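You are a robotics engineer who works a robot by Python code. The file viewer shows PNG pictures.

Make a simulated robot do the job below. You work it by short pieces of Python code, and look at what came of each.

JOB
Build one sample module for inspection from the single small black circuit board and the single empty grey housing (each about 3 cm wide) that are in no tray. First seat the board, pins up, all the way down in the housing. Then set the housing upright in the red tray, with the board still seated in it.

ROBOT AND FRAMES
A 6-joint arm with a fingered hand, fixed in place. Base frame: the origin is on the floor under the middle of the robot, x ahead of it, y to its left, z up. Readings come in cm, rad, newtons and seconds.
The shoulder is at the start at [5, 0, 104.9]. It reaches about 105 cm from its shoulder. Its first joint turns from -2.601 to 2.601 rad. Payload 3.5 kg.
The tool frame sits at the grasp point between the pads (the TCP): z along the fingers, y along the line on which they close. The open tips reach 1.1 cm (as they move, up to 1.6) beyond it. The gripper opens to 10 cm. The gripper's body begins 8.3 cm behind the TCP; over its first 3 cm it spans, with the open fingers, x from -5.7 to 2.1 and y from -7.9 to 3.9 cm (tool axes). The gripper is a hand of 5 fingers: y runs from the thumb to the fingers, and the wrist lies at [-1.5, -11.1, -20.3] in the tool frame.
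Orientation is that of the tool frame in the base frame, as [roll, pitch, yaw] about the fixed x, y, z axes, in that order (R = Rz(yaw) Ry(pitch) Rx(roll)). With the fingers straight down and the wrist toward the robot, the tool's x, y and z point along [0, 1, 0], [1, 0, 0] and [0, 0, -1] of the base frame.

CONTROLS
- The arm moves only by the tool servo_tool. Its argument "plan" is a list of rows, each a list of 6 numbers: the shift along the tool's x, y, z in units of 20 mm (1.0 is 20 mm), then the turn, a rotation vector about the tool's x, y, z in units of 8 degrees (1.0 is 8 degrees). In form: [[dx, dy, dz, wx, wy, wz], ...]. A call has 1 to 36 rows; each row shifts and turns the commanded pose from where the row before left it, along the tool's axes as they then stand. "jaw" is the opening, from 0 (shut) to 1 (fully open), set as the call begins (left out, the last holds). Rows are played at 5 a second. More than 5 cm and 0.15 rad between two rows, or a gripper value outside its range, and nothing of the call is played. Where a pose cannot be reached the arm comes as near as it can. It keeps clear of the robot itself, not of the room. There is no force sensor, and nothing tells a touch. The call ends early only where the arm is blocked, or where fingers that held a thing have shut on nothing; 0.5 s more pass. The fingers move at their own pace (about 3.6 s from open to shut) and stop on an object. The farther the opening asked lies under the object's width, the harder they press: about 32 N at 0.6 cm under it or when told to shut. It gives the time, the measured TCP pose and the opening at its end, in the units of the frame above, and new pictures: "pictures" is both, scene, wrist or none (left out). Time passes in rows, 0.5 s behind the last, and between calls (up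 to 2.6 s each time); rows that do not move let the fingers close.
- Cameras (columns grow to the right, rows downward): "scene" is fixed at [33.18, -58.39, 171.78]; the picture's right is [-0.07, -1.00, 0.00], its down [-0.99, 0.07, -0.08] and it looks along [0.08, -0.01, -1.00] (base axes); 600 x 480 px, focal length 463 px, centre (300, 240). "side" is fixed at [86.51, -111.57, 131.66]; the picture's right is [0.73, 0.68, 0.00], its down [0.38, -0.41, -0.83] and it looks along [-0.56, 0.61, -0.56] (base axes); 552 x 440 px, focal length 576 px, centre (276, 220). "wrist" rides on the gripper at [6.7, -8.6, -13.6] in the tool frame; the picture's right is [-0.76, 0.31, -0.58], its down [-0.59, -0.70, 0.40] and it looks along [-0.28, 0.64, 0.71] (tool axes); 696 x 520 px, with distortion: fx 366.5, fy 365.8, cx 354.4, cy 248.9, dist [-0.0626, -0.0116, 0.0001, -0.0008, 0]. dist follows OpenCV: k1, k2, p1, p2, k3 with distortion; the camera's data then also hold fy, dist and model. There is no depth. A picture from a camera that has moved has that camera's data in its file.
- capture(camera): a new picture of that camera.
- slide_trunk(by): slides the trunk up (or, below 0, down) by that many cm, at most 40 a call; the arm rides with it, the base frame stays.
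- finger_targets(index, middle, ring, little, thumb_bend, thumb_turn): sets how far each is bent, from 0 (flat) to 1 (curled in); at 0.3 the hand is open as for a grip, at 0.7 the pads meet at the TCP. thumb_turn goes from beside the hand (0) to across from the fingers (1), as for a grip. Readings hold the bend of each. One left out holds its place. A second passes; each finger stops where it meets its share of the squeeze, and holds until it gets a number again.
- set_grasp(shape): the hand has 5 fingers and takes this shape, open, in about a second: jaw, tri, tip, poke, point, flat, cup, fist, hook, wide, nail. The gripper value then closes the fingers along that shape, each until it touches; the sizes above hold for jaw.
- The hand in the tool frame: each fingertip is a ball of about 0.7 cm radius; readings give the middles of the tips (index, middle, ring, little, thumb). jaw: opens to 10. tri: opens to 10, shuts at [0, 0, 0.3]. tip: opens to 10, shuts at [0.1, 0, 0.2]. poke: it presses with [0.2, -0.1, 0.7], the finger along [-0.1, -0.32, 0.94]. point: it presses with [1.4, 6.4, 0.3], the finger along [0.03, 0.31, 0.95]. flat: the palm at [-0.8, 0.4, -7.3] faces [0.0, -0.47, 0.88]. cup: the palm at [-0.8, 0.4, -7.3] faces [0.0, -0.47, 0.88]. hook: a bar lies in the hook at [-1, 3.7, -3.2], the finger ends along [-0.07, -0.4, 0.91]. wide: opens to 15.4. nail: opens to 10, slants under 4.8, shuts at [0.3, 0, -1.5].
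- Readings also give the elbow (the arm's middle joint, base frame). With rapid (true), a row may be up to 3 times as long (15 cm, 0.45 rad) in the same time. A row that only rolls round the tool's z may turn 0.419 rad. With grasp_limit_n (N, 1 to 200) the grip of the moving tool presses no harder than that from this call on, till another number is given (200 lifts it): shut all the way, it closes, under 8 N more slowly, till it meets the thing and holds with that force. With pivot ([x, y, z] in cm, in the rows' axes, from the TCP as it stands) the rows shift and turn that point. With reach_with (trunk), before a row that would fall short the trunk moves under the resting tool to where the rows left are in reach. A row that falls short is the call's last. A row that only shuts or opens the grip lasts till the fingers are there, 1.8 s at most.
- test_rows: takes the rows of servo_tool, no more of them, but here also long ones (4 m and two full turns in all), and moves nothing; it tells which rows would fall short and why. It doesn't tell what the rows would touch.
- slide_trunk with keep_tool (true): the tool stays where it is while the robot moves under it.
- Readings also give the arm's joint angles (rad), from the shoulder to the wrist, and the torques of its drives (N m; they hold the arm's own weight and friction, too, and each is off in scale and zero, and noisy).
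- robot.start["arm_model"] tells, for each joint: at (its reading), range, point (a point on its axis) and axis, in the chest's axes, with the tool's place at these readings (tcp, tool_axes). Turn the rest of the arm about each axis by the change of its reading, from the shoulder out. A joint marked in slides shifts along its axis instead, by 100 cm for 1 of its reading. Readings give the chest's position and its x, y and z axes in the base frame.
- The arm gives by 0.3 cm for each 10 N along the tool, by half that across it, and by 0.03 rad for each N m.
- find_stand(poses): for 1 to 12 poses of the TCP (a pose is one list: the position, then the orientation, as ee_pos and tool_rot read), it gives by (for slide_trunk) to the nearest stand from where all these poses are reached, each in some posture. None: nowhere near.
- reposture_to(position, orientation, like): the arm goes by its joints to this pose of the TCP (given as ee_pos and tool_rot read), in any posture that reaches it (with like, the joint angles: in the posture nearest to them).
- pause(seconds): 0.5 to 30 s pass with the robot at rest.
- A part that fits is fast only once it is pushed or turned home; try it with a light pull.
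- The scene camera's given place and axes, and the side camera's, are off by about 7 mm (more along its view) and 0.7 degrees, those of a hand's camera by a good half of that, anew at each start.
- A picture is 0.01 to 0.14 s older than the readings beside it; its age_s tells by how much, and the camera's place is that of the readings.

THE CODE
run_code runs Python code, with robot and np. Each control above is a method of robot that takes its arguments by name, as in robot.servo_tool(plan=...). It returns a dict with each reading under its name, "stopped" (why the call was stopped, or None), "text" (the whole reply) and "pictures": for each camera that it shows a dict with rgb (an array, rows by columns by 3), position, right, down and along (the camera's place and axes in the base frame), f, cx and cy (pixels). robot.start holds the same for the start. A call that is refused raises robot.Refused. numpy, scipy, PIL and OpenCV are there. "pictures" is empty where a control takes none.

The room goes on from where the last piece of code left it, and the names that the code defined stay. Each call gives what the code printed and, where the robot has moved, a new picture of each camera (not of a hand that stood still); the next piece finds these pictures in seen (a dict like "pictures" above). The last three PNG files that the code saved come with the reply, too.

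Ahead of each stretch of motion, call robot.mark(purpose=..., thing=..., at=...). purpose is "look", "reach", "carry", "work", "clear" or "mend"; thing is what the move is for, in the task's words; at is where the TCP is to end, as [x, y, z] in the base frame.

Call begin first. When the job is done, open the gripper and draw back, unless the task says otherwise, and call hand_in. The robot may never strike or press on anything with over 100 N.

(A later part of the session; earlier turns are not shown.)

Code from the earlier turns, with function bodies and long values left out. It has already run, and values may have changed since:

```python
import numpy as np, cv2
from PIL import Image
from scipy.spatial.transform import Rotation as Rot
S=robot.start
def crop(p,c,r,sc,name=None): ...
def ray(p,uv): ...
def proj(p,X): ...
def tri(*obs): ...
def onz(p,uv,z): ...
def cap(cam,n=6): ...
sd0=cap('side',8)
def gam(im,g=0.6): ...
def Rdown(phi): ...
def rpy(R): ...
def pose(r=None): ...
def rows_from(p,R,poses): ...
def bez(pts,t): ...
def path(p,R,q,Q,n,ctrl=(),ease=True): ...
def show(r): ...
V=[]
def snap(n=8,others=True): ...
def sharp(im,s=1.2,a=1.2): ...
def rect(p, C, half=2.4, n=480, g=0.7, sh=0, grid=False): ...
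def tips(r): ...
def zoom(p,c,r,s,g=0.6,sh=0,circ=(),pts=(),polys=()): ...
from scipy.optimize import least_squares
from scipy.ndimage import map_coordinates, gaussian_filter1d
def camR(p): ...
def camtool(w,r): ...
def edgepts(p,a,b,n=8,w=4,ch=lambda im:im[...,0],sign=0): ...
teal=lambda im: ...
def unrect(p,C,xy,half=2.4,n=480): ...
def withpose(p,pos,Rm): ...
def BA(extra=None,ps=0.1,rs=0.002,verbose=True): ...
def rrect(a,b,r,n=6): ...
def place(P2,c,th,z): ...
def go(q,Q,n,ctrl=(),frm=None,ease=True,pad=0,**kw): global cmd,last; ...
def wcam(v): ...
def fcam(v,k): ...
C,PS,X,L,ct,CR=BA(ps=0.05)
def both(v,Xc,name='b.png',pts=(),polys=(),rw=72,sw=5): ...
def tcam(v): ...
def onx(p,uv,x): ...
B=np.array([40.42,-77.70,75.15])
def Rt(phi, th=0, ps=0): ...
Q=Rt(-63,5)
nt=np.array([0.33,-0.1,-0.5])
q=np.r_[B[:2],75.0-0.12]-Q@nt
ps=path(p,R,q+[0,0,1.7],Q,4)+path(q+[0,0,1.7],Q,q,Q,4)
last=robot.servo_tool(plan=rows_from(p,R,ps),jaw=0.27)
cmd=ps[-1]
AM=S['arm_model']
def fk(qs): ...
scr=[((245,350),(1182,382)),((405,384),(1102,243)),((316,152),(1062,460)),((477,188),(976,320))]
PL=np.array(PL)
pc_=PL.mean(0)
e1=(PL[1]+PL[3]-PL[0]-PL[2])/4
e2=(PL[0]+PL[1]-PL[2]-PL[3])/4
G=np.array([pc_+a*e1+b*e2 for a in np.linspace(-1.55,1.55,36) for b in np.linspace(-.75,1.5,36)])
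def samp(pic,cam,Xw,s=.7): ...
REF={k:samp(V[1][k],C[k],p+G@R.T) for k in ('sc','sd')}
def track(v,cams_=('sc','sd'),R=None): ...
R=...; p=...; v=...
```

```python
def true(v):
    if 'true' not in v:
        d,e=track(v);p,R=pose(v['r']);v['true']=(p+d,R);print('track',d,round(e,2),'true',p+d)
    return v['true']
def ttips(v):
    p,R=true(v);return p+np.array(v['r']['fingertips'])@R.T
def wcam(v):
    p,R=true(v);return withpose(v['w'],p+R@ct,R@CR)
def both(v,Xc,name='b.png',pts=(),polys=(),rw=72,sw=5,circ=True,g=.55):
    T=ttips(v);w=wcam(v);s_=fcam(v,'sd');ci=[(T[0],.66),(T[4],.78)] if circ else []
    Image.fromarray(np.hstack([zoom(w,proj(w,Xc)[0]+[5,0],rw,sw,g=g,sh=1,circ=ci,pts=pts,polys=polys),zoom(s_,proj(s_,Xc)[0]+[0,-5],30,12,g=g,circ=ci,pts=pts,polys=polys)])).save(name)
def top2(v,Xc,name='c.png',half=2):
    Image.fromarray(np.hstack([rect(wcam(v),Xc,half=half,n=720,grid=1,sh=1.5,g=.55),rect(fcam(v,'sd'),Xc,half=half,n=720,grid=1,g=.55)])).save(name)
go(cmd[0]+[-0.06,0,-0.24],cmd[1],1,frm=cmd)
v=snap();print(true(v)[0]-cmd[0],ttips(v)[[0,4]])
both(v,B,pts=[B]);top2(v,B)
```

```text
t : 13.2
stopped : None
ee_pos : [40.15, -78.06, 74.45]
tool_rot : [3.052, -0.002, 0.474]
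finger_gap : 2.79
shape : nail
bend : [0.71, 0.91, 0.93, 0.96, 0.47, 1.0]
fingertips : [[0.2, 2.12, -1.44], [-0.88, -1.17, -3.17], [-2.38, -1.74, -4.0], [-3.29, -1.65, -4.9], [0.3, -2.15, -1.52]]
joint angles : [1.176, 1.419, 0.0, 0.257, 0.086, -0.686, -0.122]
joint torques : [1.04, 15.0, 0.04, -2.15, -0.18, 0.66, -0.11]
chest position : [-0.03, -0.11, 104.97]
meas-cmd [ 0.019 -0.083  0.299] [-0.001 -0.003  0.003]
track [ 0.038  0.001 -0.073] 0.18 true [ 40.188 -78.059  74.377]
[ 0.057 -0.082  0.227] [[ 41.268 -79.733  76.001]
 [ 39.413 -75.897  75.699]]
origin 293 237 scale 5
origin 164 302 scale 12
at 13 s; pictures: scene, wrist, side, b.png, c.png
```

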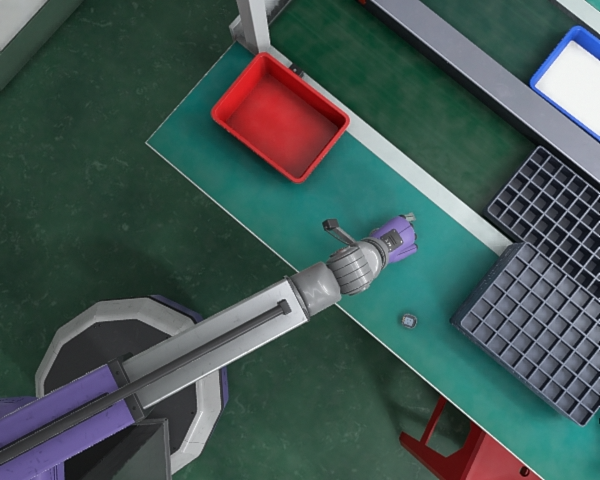

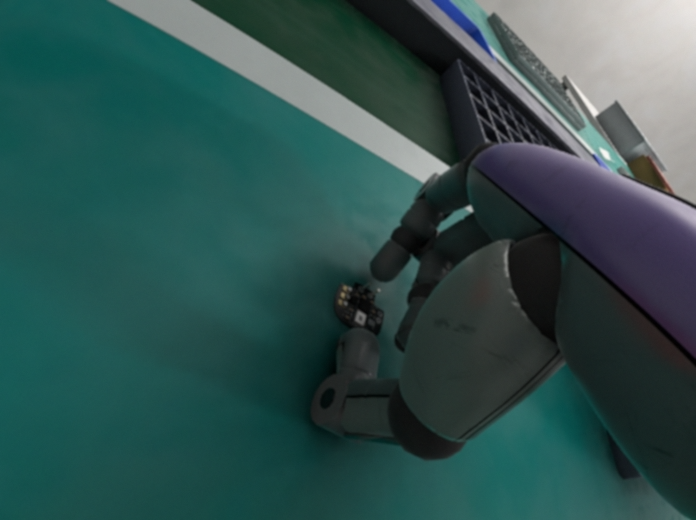

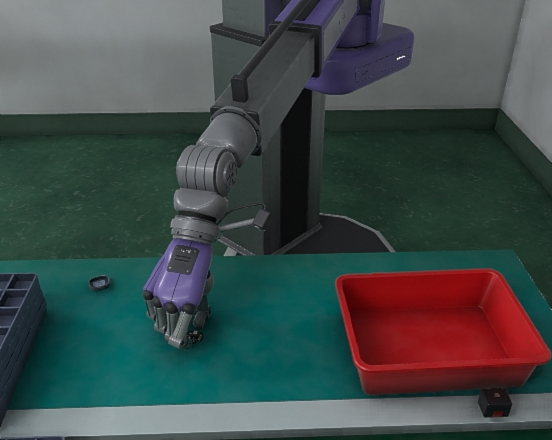

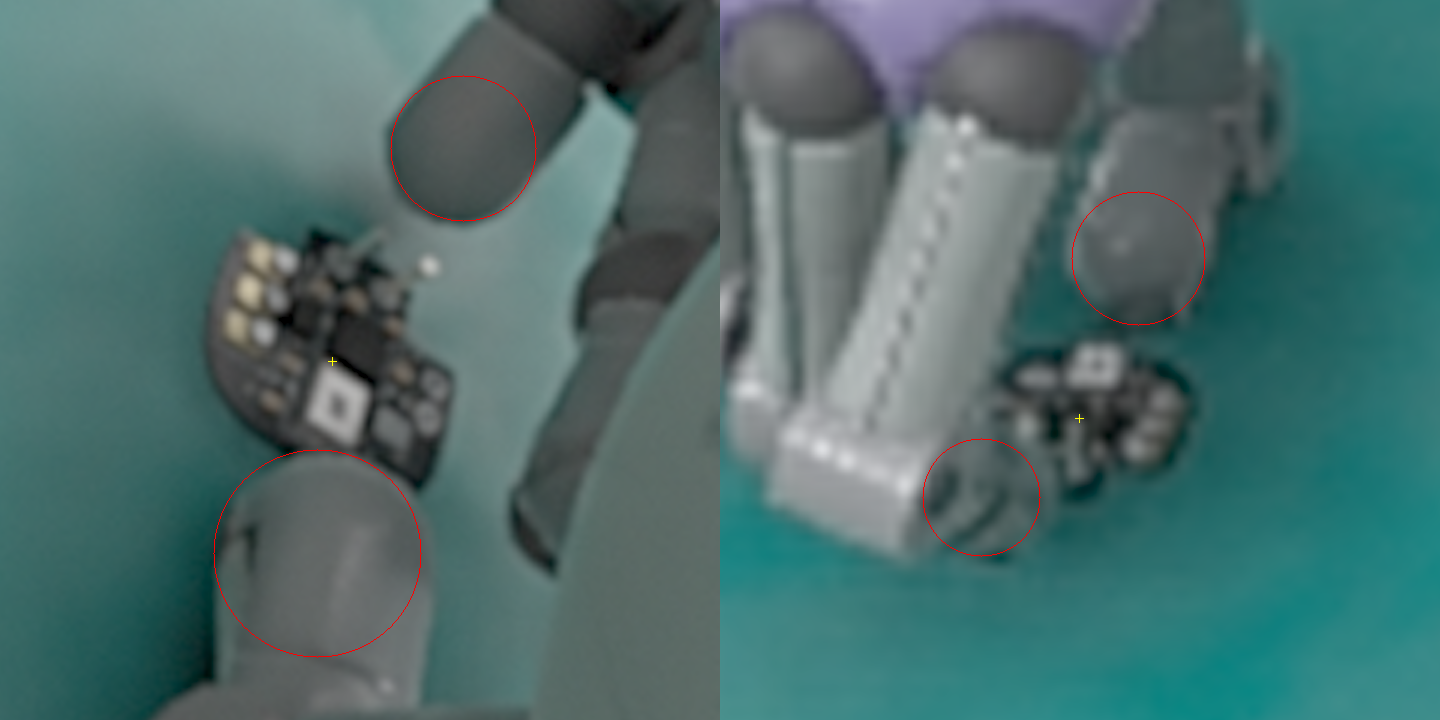

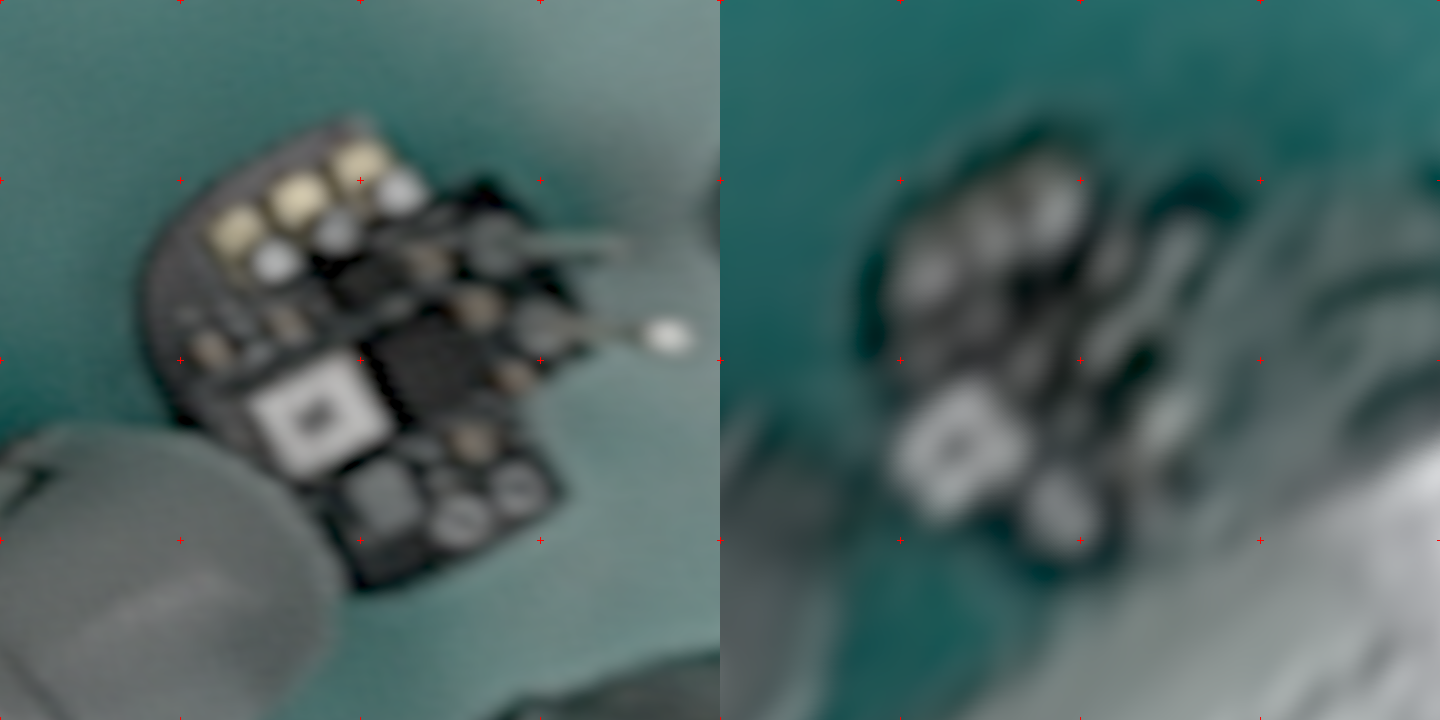

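```python
Q=Rt(-63,3.5)
q=cmd[0]+cmd[1]@nt-Q@nt
go(q,Q,1,frm=cmd,pad=1,jaw=0,grasp_limit_n=5)
v=snap();print(true(v)[0]-cmd[0],ttips(v)[[0,4]])
both(v,B,pts=[B]);top2(v,B)
```

```text
t : 14.0
stopped : None
ee_pos : [40.08, -78.01, 74.28]
tool_rot : [3.077, -0.004, 0.473]
finger_gap : 1.65
shape : nail
bend : [0.74, 0.91, 0.93, 0.96, 0.48, 1.0]
fingertips : [[0.37, 1.39, -1.37], [-0.88, -1.17, -3.17], [-2.38, -1.74, -4.0], [-3.29, -1.65, -4.9], [0.28, -1.79, -1.47]]
joint angles : [1.178, 1.422, 0.0, 0.26, 0.082, -0.714, -0.119]
joint torques : [0.07, 15.53, -0.25, -1.59, 0.08, 0.78, -0.02]
chest position : [-0.04, -0.11, 104.96]
meas-cmd [-0.045 -0.044  0.133] [-0.001 -0.005  0.002]
track [ 0.007 -0.024  0.029] 0.17 true [ 40.087 -78.034  74.309]
[-0.038 -0.068  0.162] [[ 41.003 -79.024  75.767]
 [ 39.474 -76.234  75.661]]
origin 292 235 scale 5
origin 164 302 scale 12
at 14 s; pictures: scene, wrist, side, b.png, c.png
```

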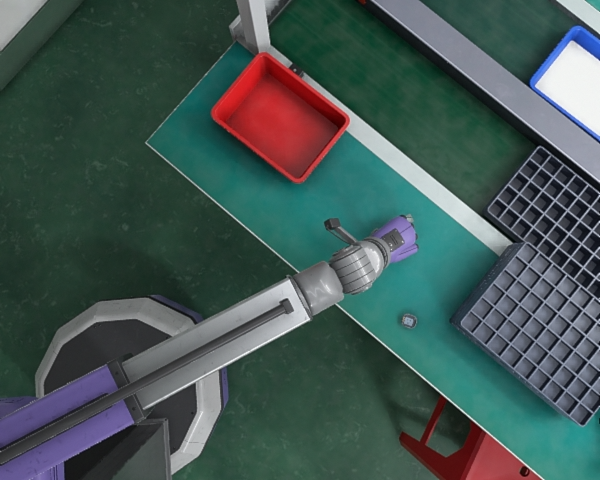

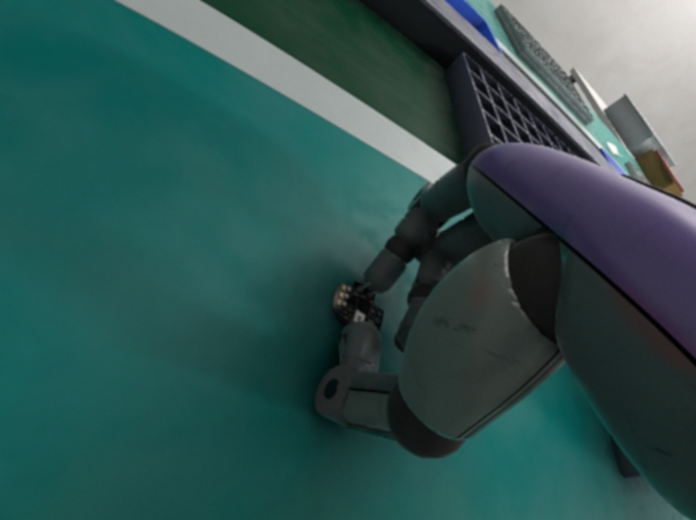

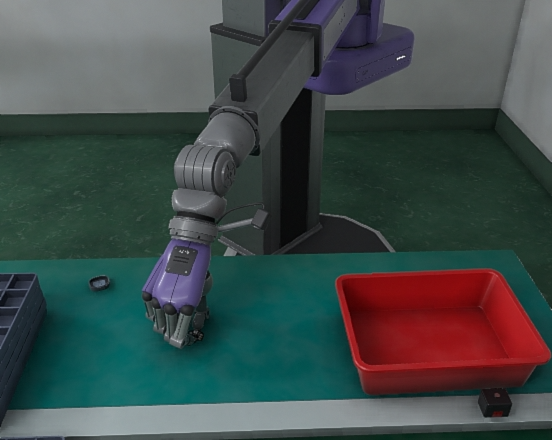

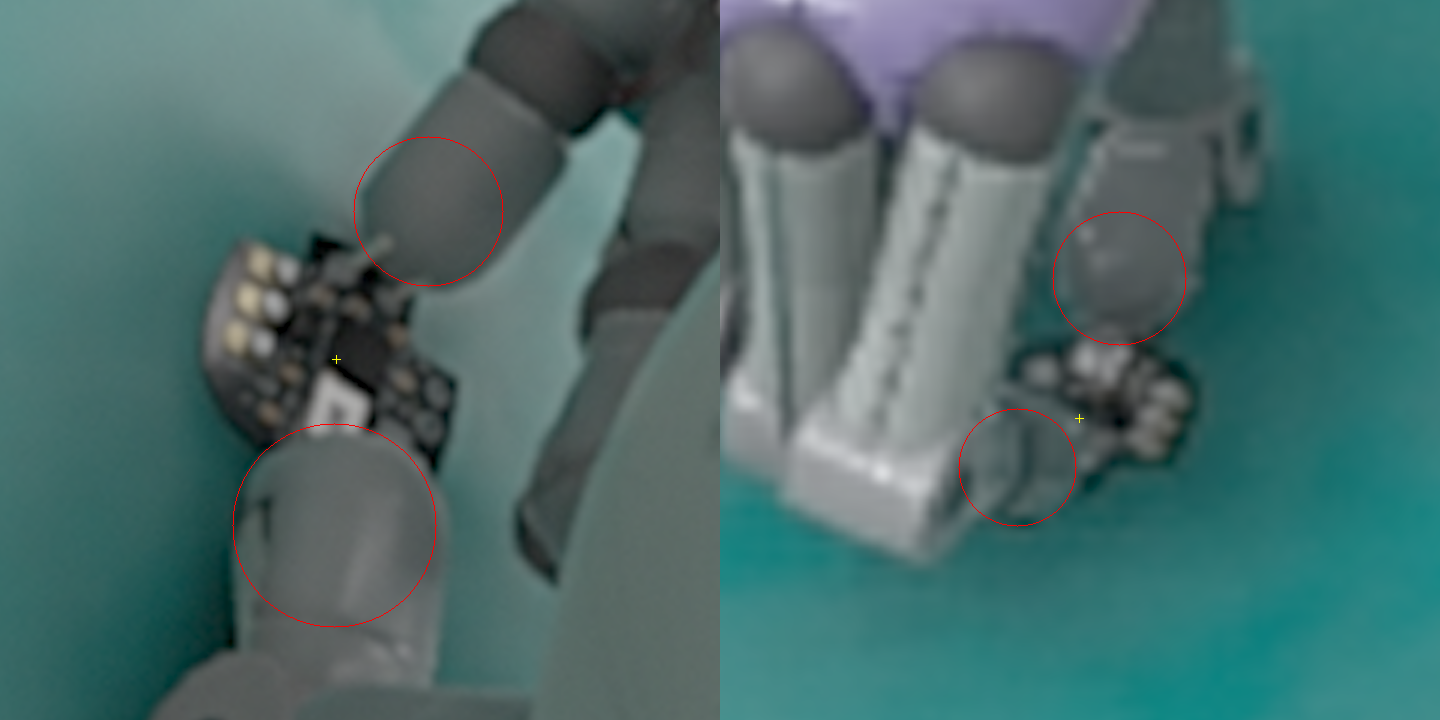

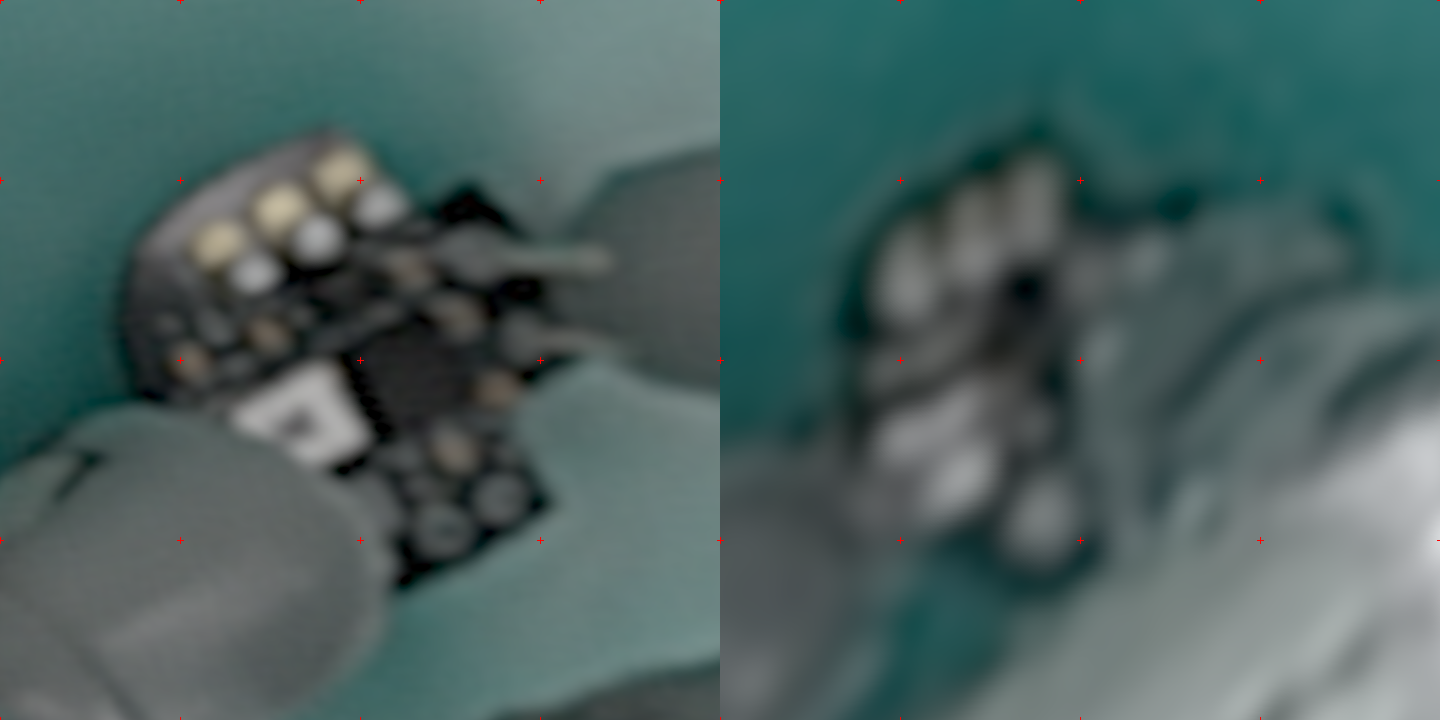

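```python
last=robot.servo_tool(plan=[[0]*6],jaw=0);show(last)
v=snap();iG=len(V)-1;print(ttips(v)[[0,4]])
if last['finger_gap']>1.2:
    robot.mark(purpose="carry",thing="small black circuit board",at=[21.5,-80.6,75.5])
    p,R=cmd;ps=[(p+[0,0,z],R) for z in (.4,1.1,1.9,2.7,3.3)]
    last=robot.servo_tool(plan=rows_from(p,R,ps));cmd=ps[-1];show(last)
    v=snap()
p0,R0=true(V[iG]);p1,R1=true(v)
Bt=R0.T@(B-p0);B1=p1+R1@Bt;print(Bt,B1)
both(v,B1,pts=[B1])
Image.fromarray(np.hstack([rect(wcam(V[iG]),B,half=2,n=720,grid=1,sh=1.5,g=.55),rect(wcam(V[-1]),B1,half=2,n=720,grid=1,sh=1.5,g=.55)])).save('c.png')
```

```text
t : 14.8
stopped : None
ee_pos : [40.08, -78.03, 74.35]
tool_rot : [3.08, 0.005, 0.473]
finger_gap : 1.55
shape : nail
bend : [0.74, 0.96, 0.97, 1.0, 0.47, 1.0]
fingertips : [[0.41, 1.37, -1.48], [-0.73, -1.53, -3.99], [-2.42, -1.8, -4.65], [-3.21, -1.8, -5.76], [0.41, -1.57, -1.57]]
joint angles : [1.176, 1.422, 0.0, 0.26, 0.073, -0.717, -0.117]
joint torques : [-0.38, 15.87, -0.24, 0.43, -0.03, 0.94, 0.05]
chest position : [0.03, -0.09, 104.9]
track [-0.065 -0.027 -0.044] 0.16 true [ 40.015 -78.057  74.306]
[[ 40.969 -79.003  75.865]
 [ 39.629 -76.386  75.774]]
t : 15.9
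stopped : stopped in row 5: the held thing left the tool; the commanded pose is now the measured one
ee_pos : [40.07, -77.73, 76.74]
tool_rot : [3.08, 0.005, 0.473]
finger_gap : 0.15
shape : nail
bend : [0.78, 0.91, 0.94, 0.96, 0.52, 1.0]
fingertips : [[0.55, 0.66, -1.74], [-0.86, -1.19, -3.36], [-2.33, -1.7, -4.04], [-3.34, -1.49, -4.96], [0.29, -0.87, -1.44]]
joint angles : [1.175, 1.456, 0.0, 0.255, 0.068, -0.75, -0.11]
joint torques : [0.27, 19.12, 0.43, -1.71, 0.21, 0.81, 0.03]
chest position : [0.13, -0.13, 104.85]
track [-0.012 -0.166  0.02 ] 0.15 true [ 40.058 -77.896  76.76 ]
[ 0.519 -0.081 -0.853] [ 40.463 -77.539  77.604]
origin 291 234 scale 5
origin 164 288 scale 12
at 16 s; pictures: scene, wrist, side, b.png, c.png
```

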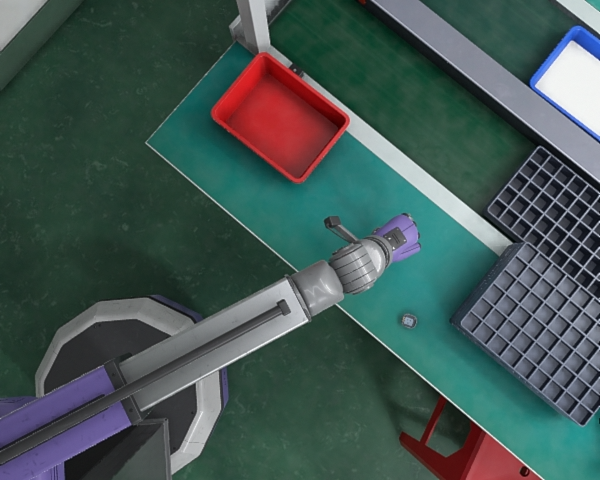

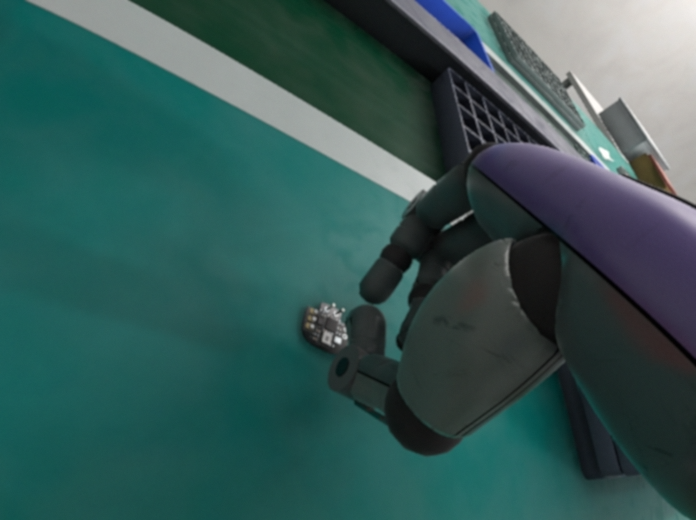

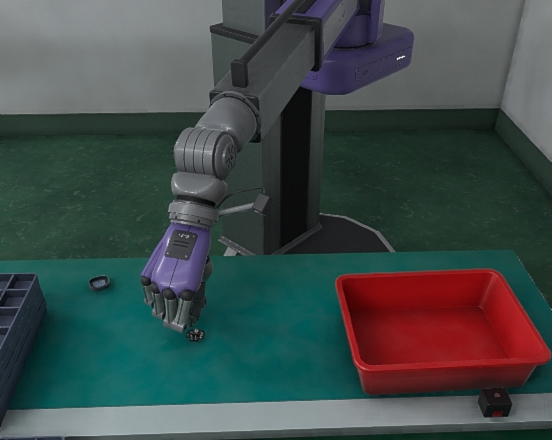

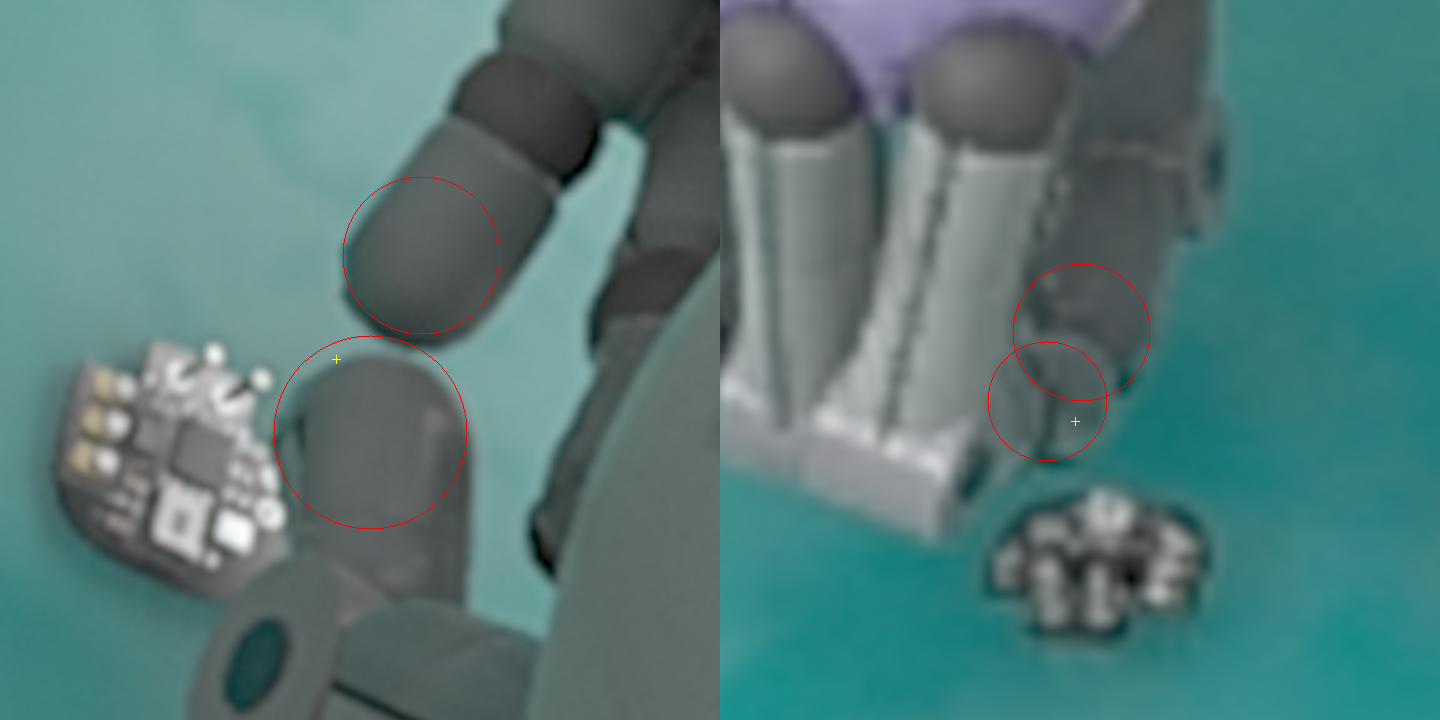

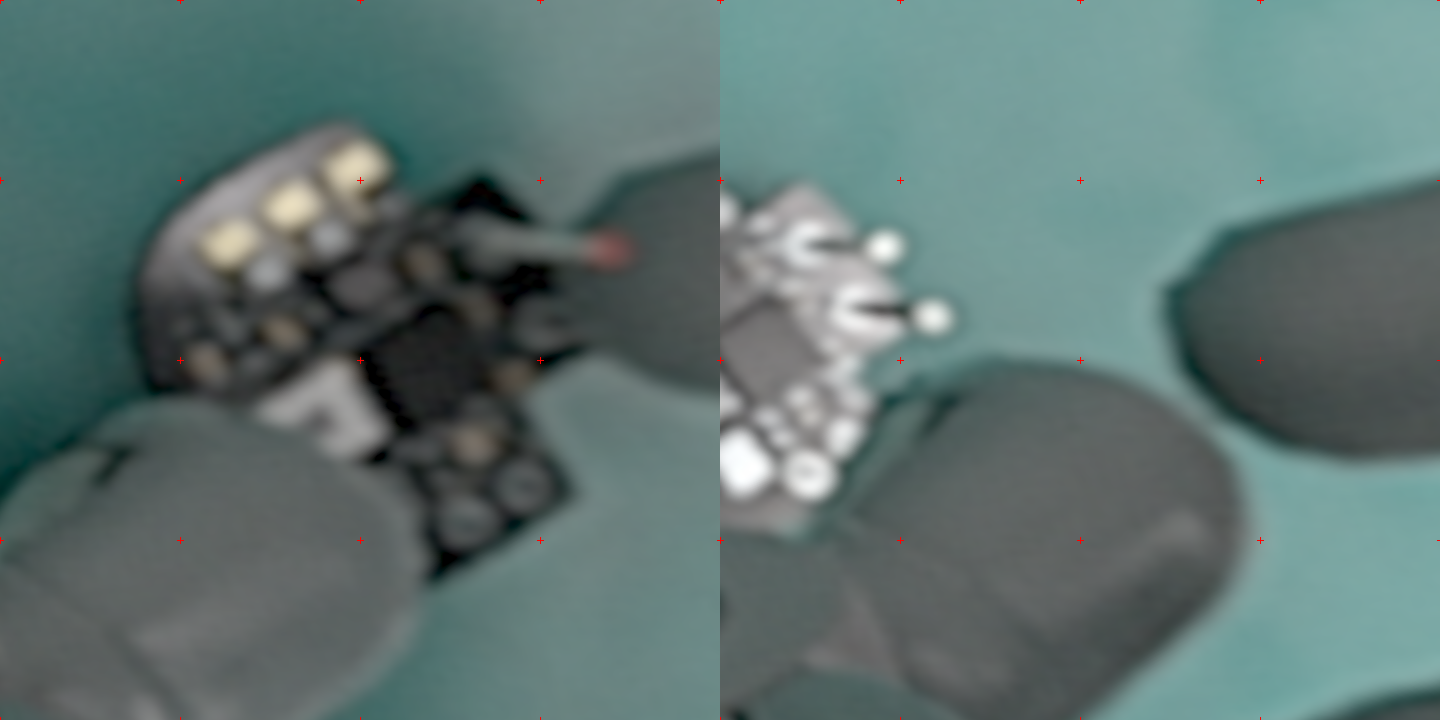

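```python
cmd=pose()
v=V[-1];v['w']=cap('wrist',24)
Image.fromarray(np.hstack([zoom(v['w'],(378,315),45,8,g=.4,sh=1.5),zoom(V[iG]['w'],(368,312),45,8,g=.4,sh=1.5)])).save('a.png')
Image.fromarray(np.vstack([np.hstack([zoom(V[k]['sd'],(193,332),20,12,g=.55) for k in ks]) for ks in ((2,3,4),(6,7,8))])).save('b.png')
top2(v,B)
for k in (2,):
    p,R=true(V[k])
    for a,b in (((430,180),(178.5,349.5)),((326,410),(209,309.5))):
        Xw,e=tri((wcam(V[k]),a),(C['sd'],b));print(R.T@(Xw-p),e)
```

```text
origin 333 270 scale 8
origin 323 267 scale 8
origin 173 312 scale 12
origin 173 312 scale 12
origin 173 312 scale 12
origin 173 312 scale 12
origin 173 312 scale 12
origin 173 312 scale 12
track [-0.083 -0.016 -0.112] 0.12 true [ 40.317 -78.296  74.398]
[ 1.131  5.207 -4.346] [0.05, 0.05]
[ 0.805 -4.868 -2.02 ] [0.05, 0.05]
at 16 s; pictures: a.png, b.png, c.png
```

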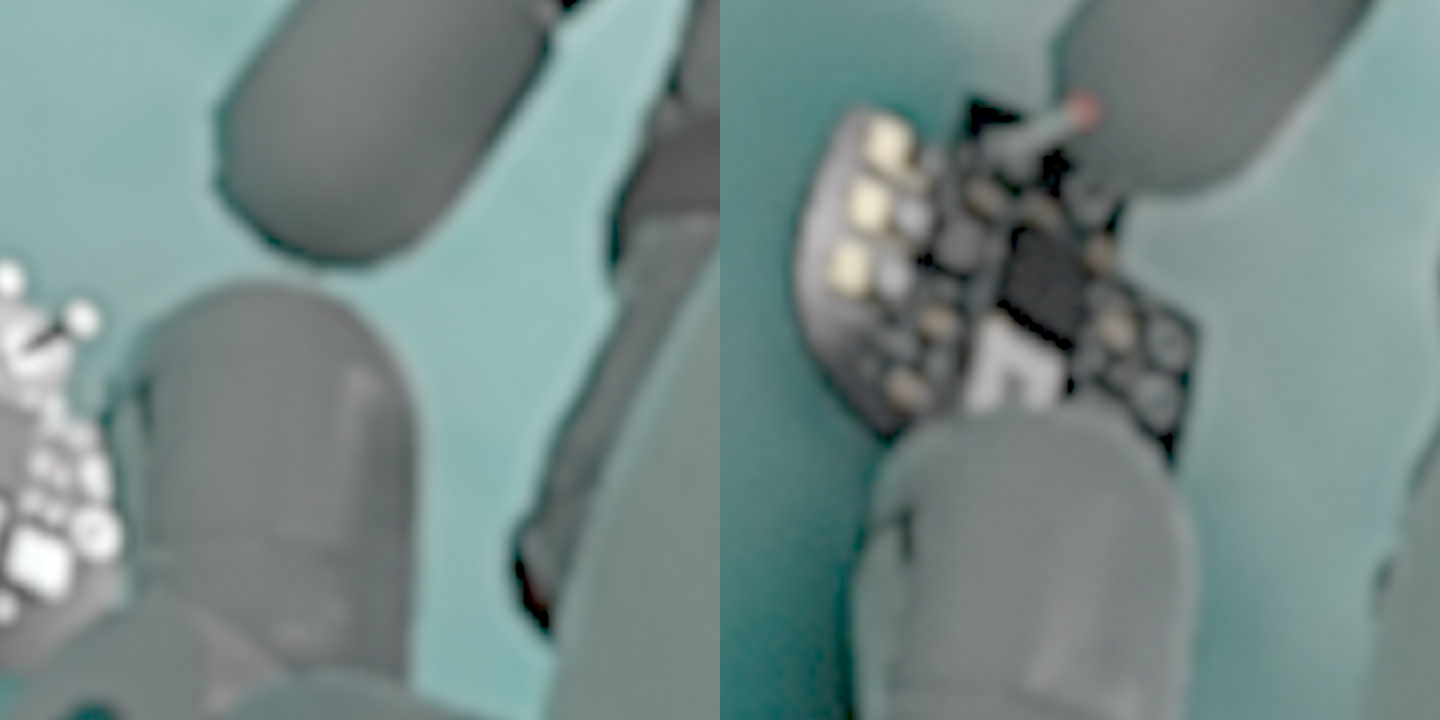

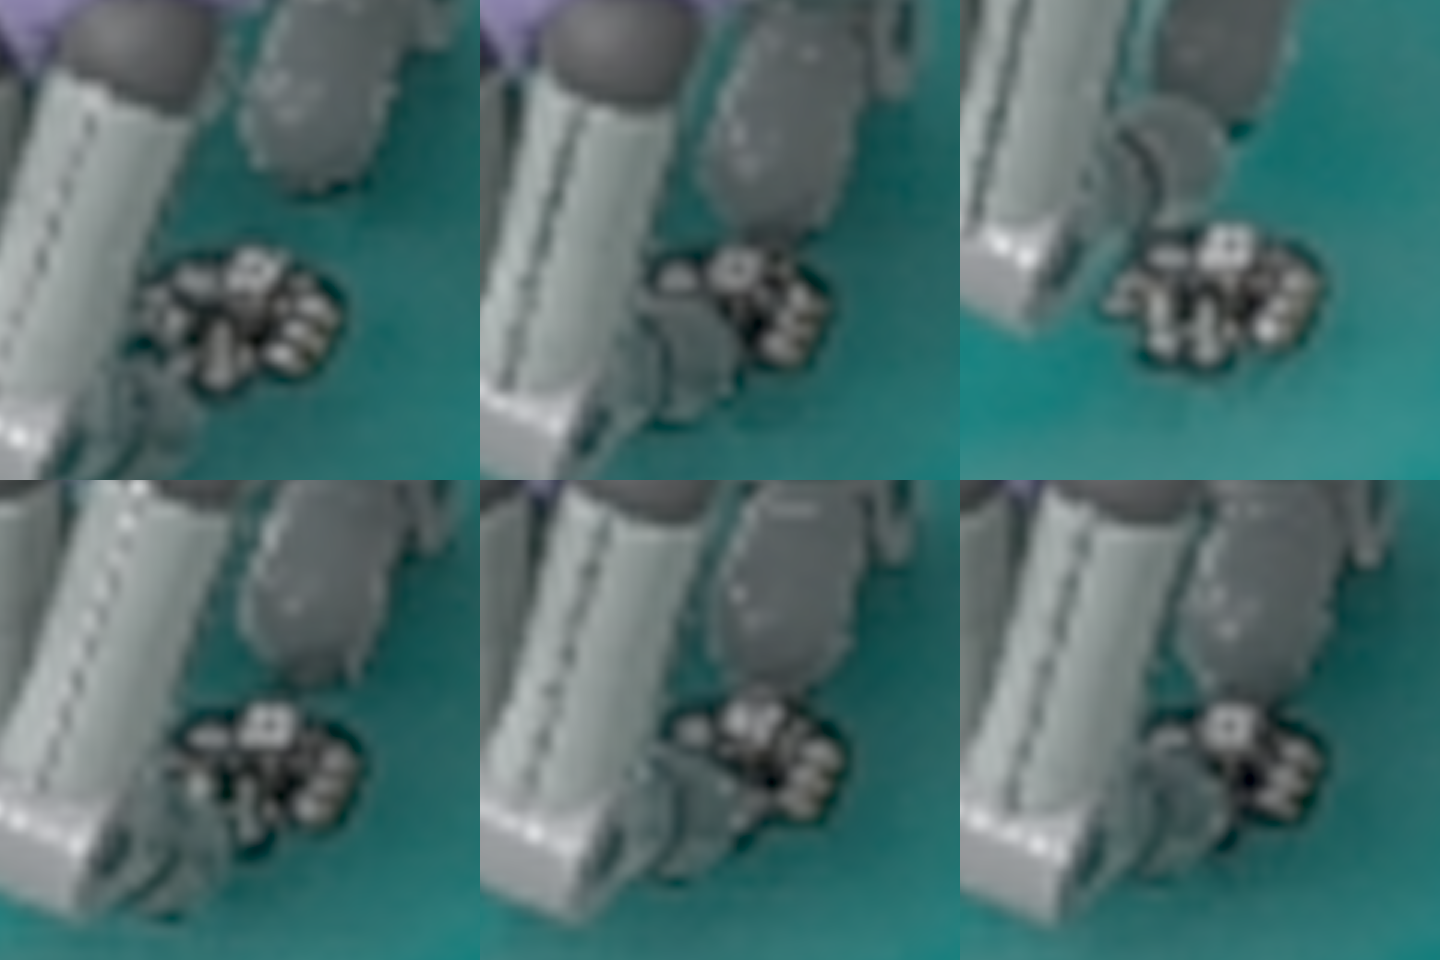

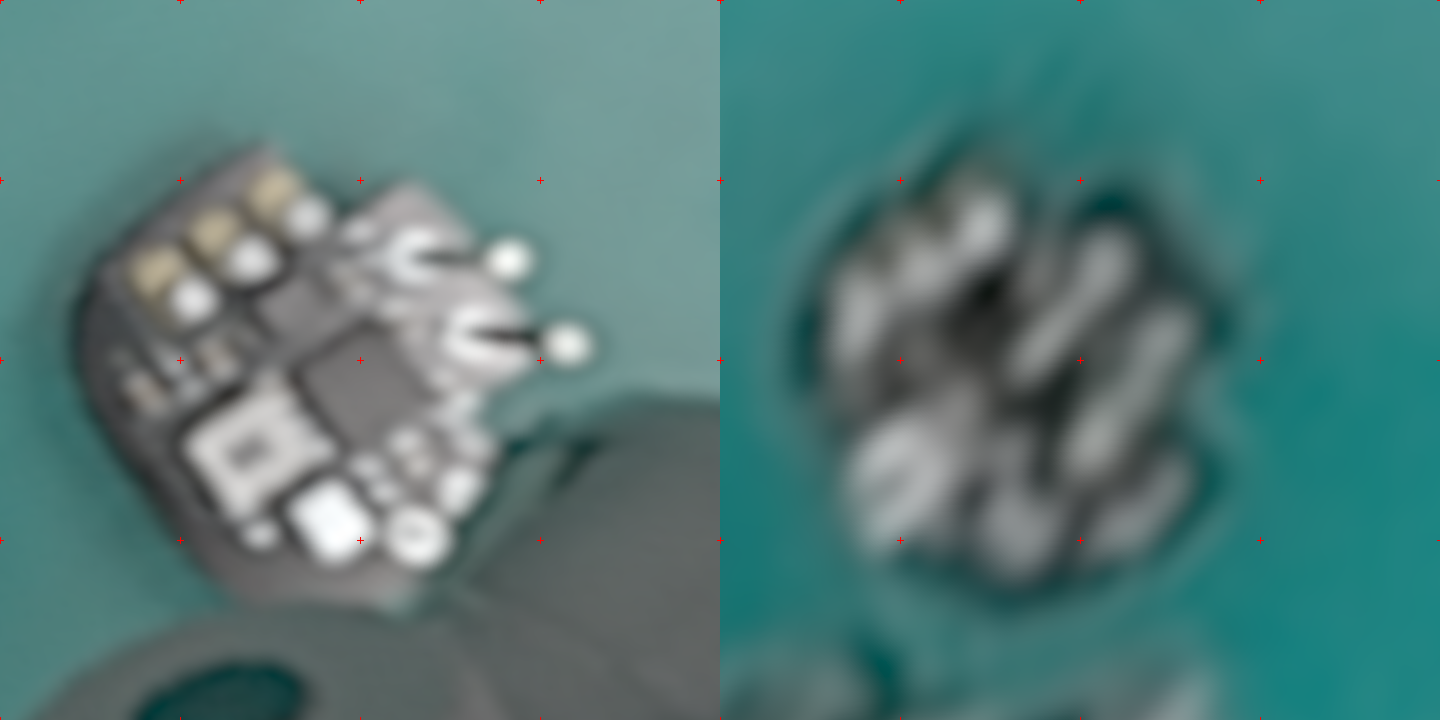

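```python
ks=(0,1,6)
top=[];bot=[]
for k in ks:
    T=ttips(V[k]);top.append(zoom(V[k]['w'],proj(wcam(V[k]),T[4])[0]+[-8,32],60,4,g=.4,sh=1.5));bot.append(zoom(V[k]['sd'],proj(C['sd'],T[4])[0]+[3,-4],15,16,g=.5))
Image.fromarray(np.vstack([np.hstack(top),np.hstack(bot)])).save('a.png')
Image.fromarray(np.hstack([zoom(sd0,(462,42),30,12,g=.6),zoom(sd0,(522,62),30,12,g=.6)])).save('b.png')
p,R=pose()
B=np.array([40.32,-77.40,75.15])
for ph,ps_ in ((-145,0),(-145,3),(-145,-3),(-142,0),(-142,3),(-142,-3),(-140,0),(-140,2),(-137,0),(-145,5),(-148,7)):
    Q=Rt(ph,3,ps_);q=np.r_[B[:2],74.9]-Q@np.array([.2,-.05,-.7])
    print(ph,ps_,np.linalg.norm(q+Q@[-1.5,-11.1,-20.3]-[4.97,0,104.9]).round(2),robot.test_rows(plan=rows_from(p,R,[(q,Q)]))['text'].split('fingertips')[0][:300])
```

```text
track [-0.011 -0.042 -0.015] 0.17 true [ 40.199 -72.782  85.305]
origin 284 338 scale 4
origin 214 222 scale 16
track [ 0.018 -0.001 -0.008] 0.0 true [ 40.298 -77.941  75.682]
origin 288 330 scale 4
origin 188 295 scale 16
origin 288 320 scale 4
origin 187 305 scale 16
origin 432 12 scale 12
origin 492 32 scale 12
-145 0 82.78 would fall short: row 1 (row 1: joint 3 at its end (1 is at the shoulder); short by 0.2 cm and 0.087 rad; no clear posture reaches the last pose from here; it does with the tool turned by [-0.087, -0.524, 0.017] rad about the base axes; with reach_with the robot looks for a place from which the rows
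-145 3 81.79 every row is in reach

-145 -3 83.79 would fall short: row 1 (row 1: joint 3 at its end (1 is at the shoulder); short by 0.3 cm and 0.14 rad; no clear posture reaches the last pose from here; it does with the tool turned by [-0.436, -0.297, 0.035] rad about the base axes; with reach_with the robot looks for a place from which the rows 
-142 0 82.16 every row is in reach

-142 3 81.17 every row is in reach

-142 -3 83.17 would fall short: row 1 (row 1: joint 3 at its end (1 is at the shoulder); short by 0.2 cm and 0.122 rad; no clear posture reaches the last pose from here; it does with the tool turned by [-0.419, -0.314, 0.035] rad about the base axes; with reach_with the robot looks for a place from which the rows
-140 0 81.76 every row is in reach

-140 2 81.1 every row is in reach

-137 0 81.15 every row is in reach

-145 5 81.13 every row is in reach

-148 7 81.1 every row is in reach
at 16 s; pictures: scene, wrist, side, a.png, b.png
```

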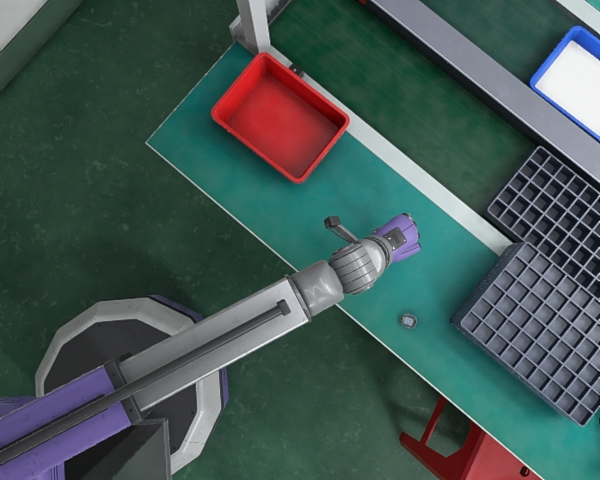

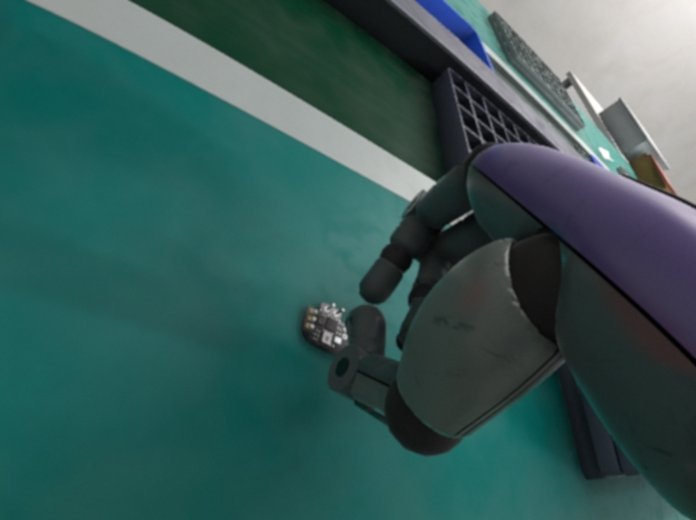

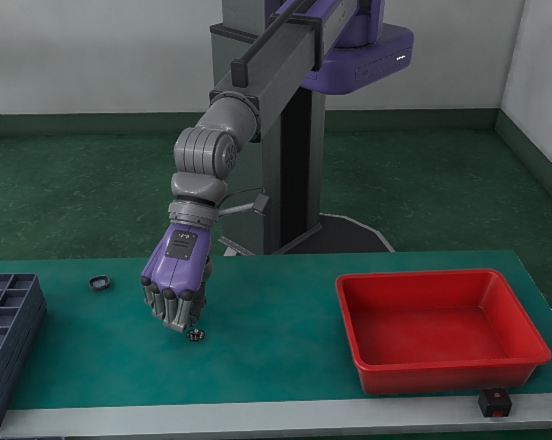

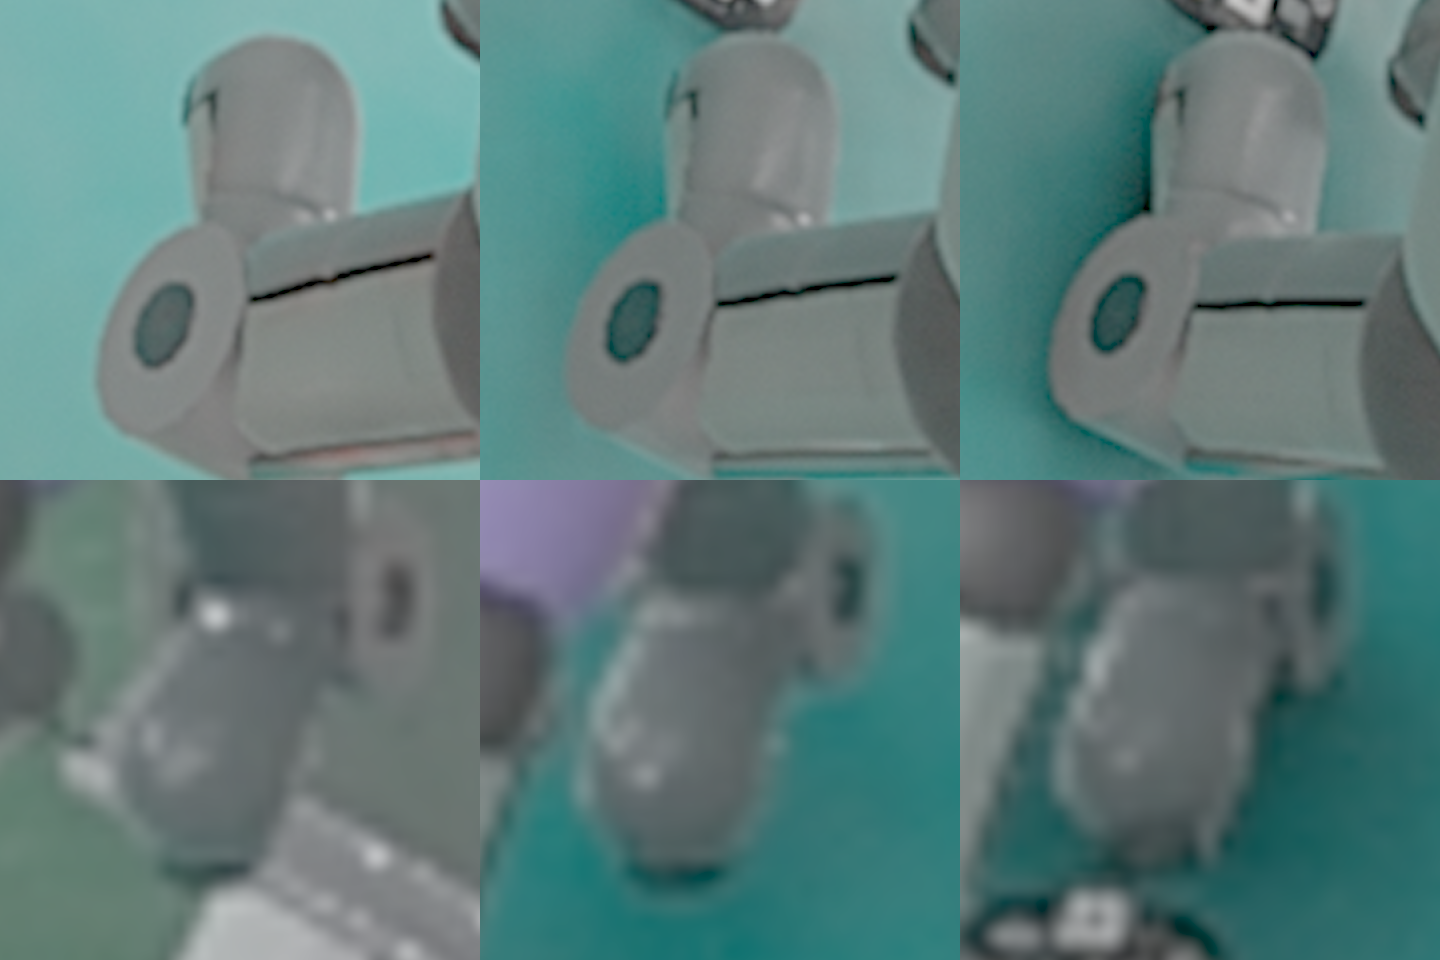

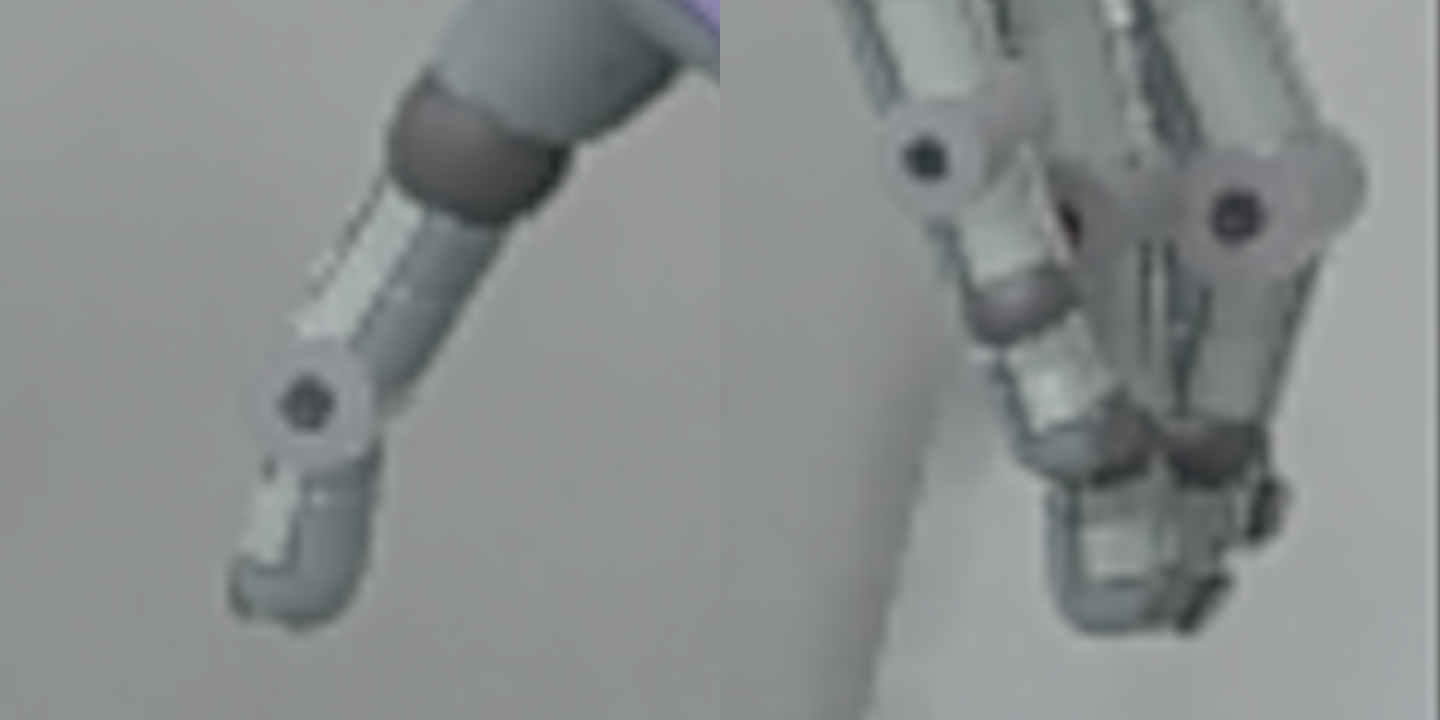

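```python
cmd=((pose()[0]+true(V[-1])[0])/2,pose()[1])
Q=Rt(-143,2.8,4);nt=np.array([.2,-.05,-.7])
q=np.r_[B[:2],74.9]-Q@nt;print(q)
robot.mark(purpose="mend",thing="small black circuit board",at=q.tolist())
p,R=cmd
ps=path(p,R,q+[0,0,1.7],Q,13)+path(q+[0,0,1.7],Q,q,Q,4)
rows=rows_from(p,R,ps);print(np.abs(rows).max(0));t=robot.test_rows(plan=rows)['text'];print(t)
if t.startswith('every'):
    last=robot.servo_tool(plan=rows,jaw=0.32);cmd=ps[-1];show(last)
    v=snap();print(true(v)[0]-cmd[0],Rot.from_matrix(cmd[1].T@pose()[1]).as_rotvec(),ttips(v)[[0,4]])
    both(v,B,pts=[B]);top2(v,B)
```

```text
[ 40.162 -77.331  74.191]
[0.018 0.027 0.259 0.025 0.011 0.998]
every row is in reach
fingertips at the last pose, as now bent (base frame): [[40.0, -78.0, 76.0], [40.6, -75.6, 77.4], [40.1, -74.1, 78.1], [39.4, -73.4, 78.9], [41.1, -76.9, 75.7]]
t : 19.6
stopped : None
ee_pos : [40.11, -77.17, 74.28]
tool_rot : [3.09, -0.068, -0.924]
finger_gap : 3.2
shape : nail
bend : [0.69, 0.91, 0.94, 0.96, 0.47, 1.0]
fingertips : [[0.29, 2.3, -1.47], [-0.97, -1.05, -3.21], [-2.33, -1.7, -4.04], [-3.25, -1.61, -4.84], [0.16, -2.46, -1.6]]
joint angles : [1.002, 1.436, 0.0, 0.328, -0.709, -1.363, 1.642]
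joint torques : [-0.8, 16.92, -0.35, -2.75, -0.41, 0.13, -0.06]
chest position : [0.15, -0.11, 104.86]
track [-0.2   -0.037 -0.14 ] 0.77 true [ 39.91  -77.207  74.14 ]
[-0.252  0.124 -0.051] [-0.003 -0.002  0.002] [[ 38.247 -78.69   75.742]
 [ 41.972 -75.724  75.618]]
origin 293 235 scale 5
origin 165 300 scale 12
at 20 s; pictures: scene, wrist, side, b.png, c.png
```

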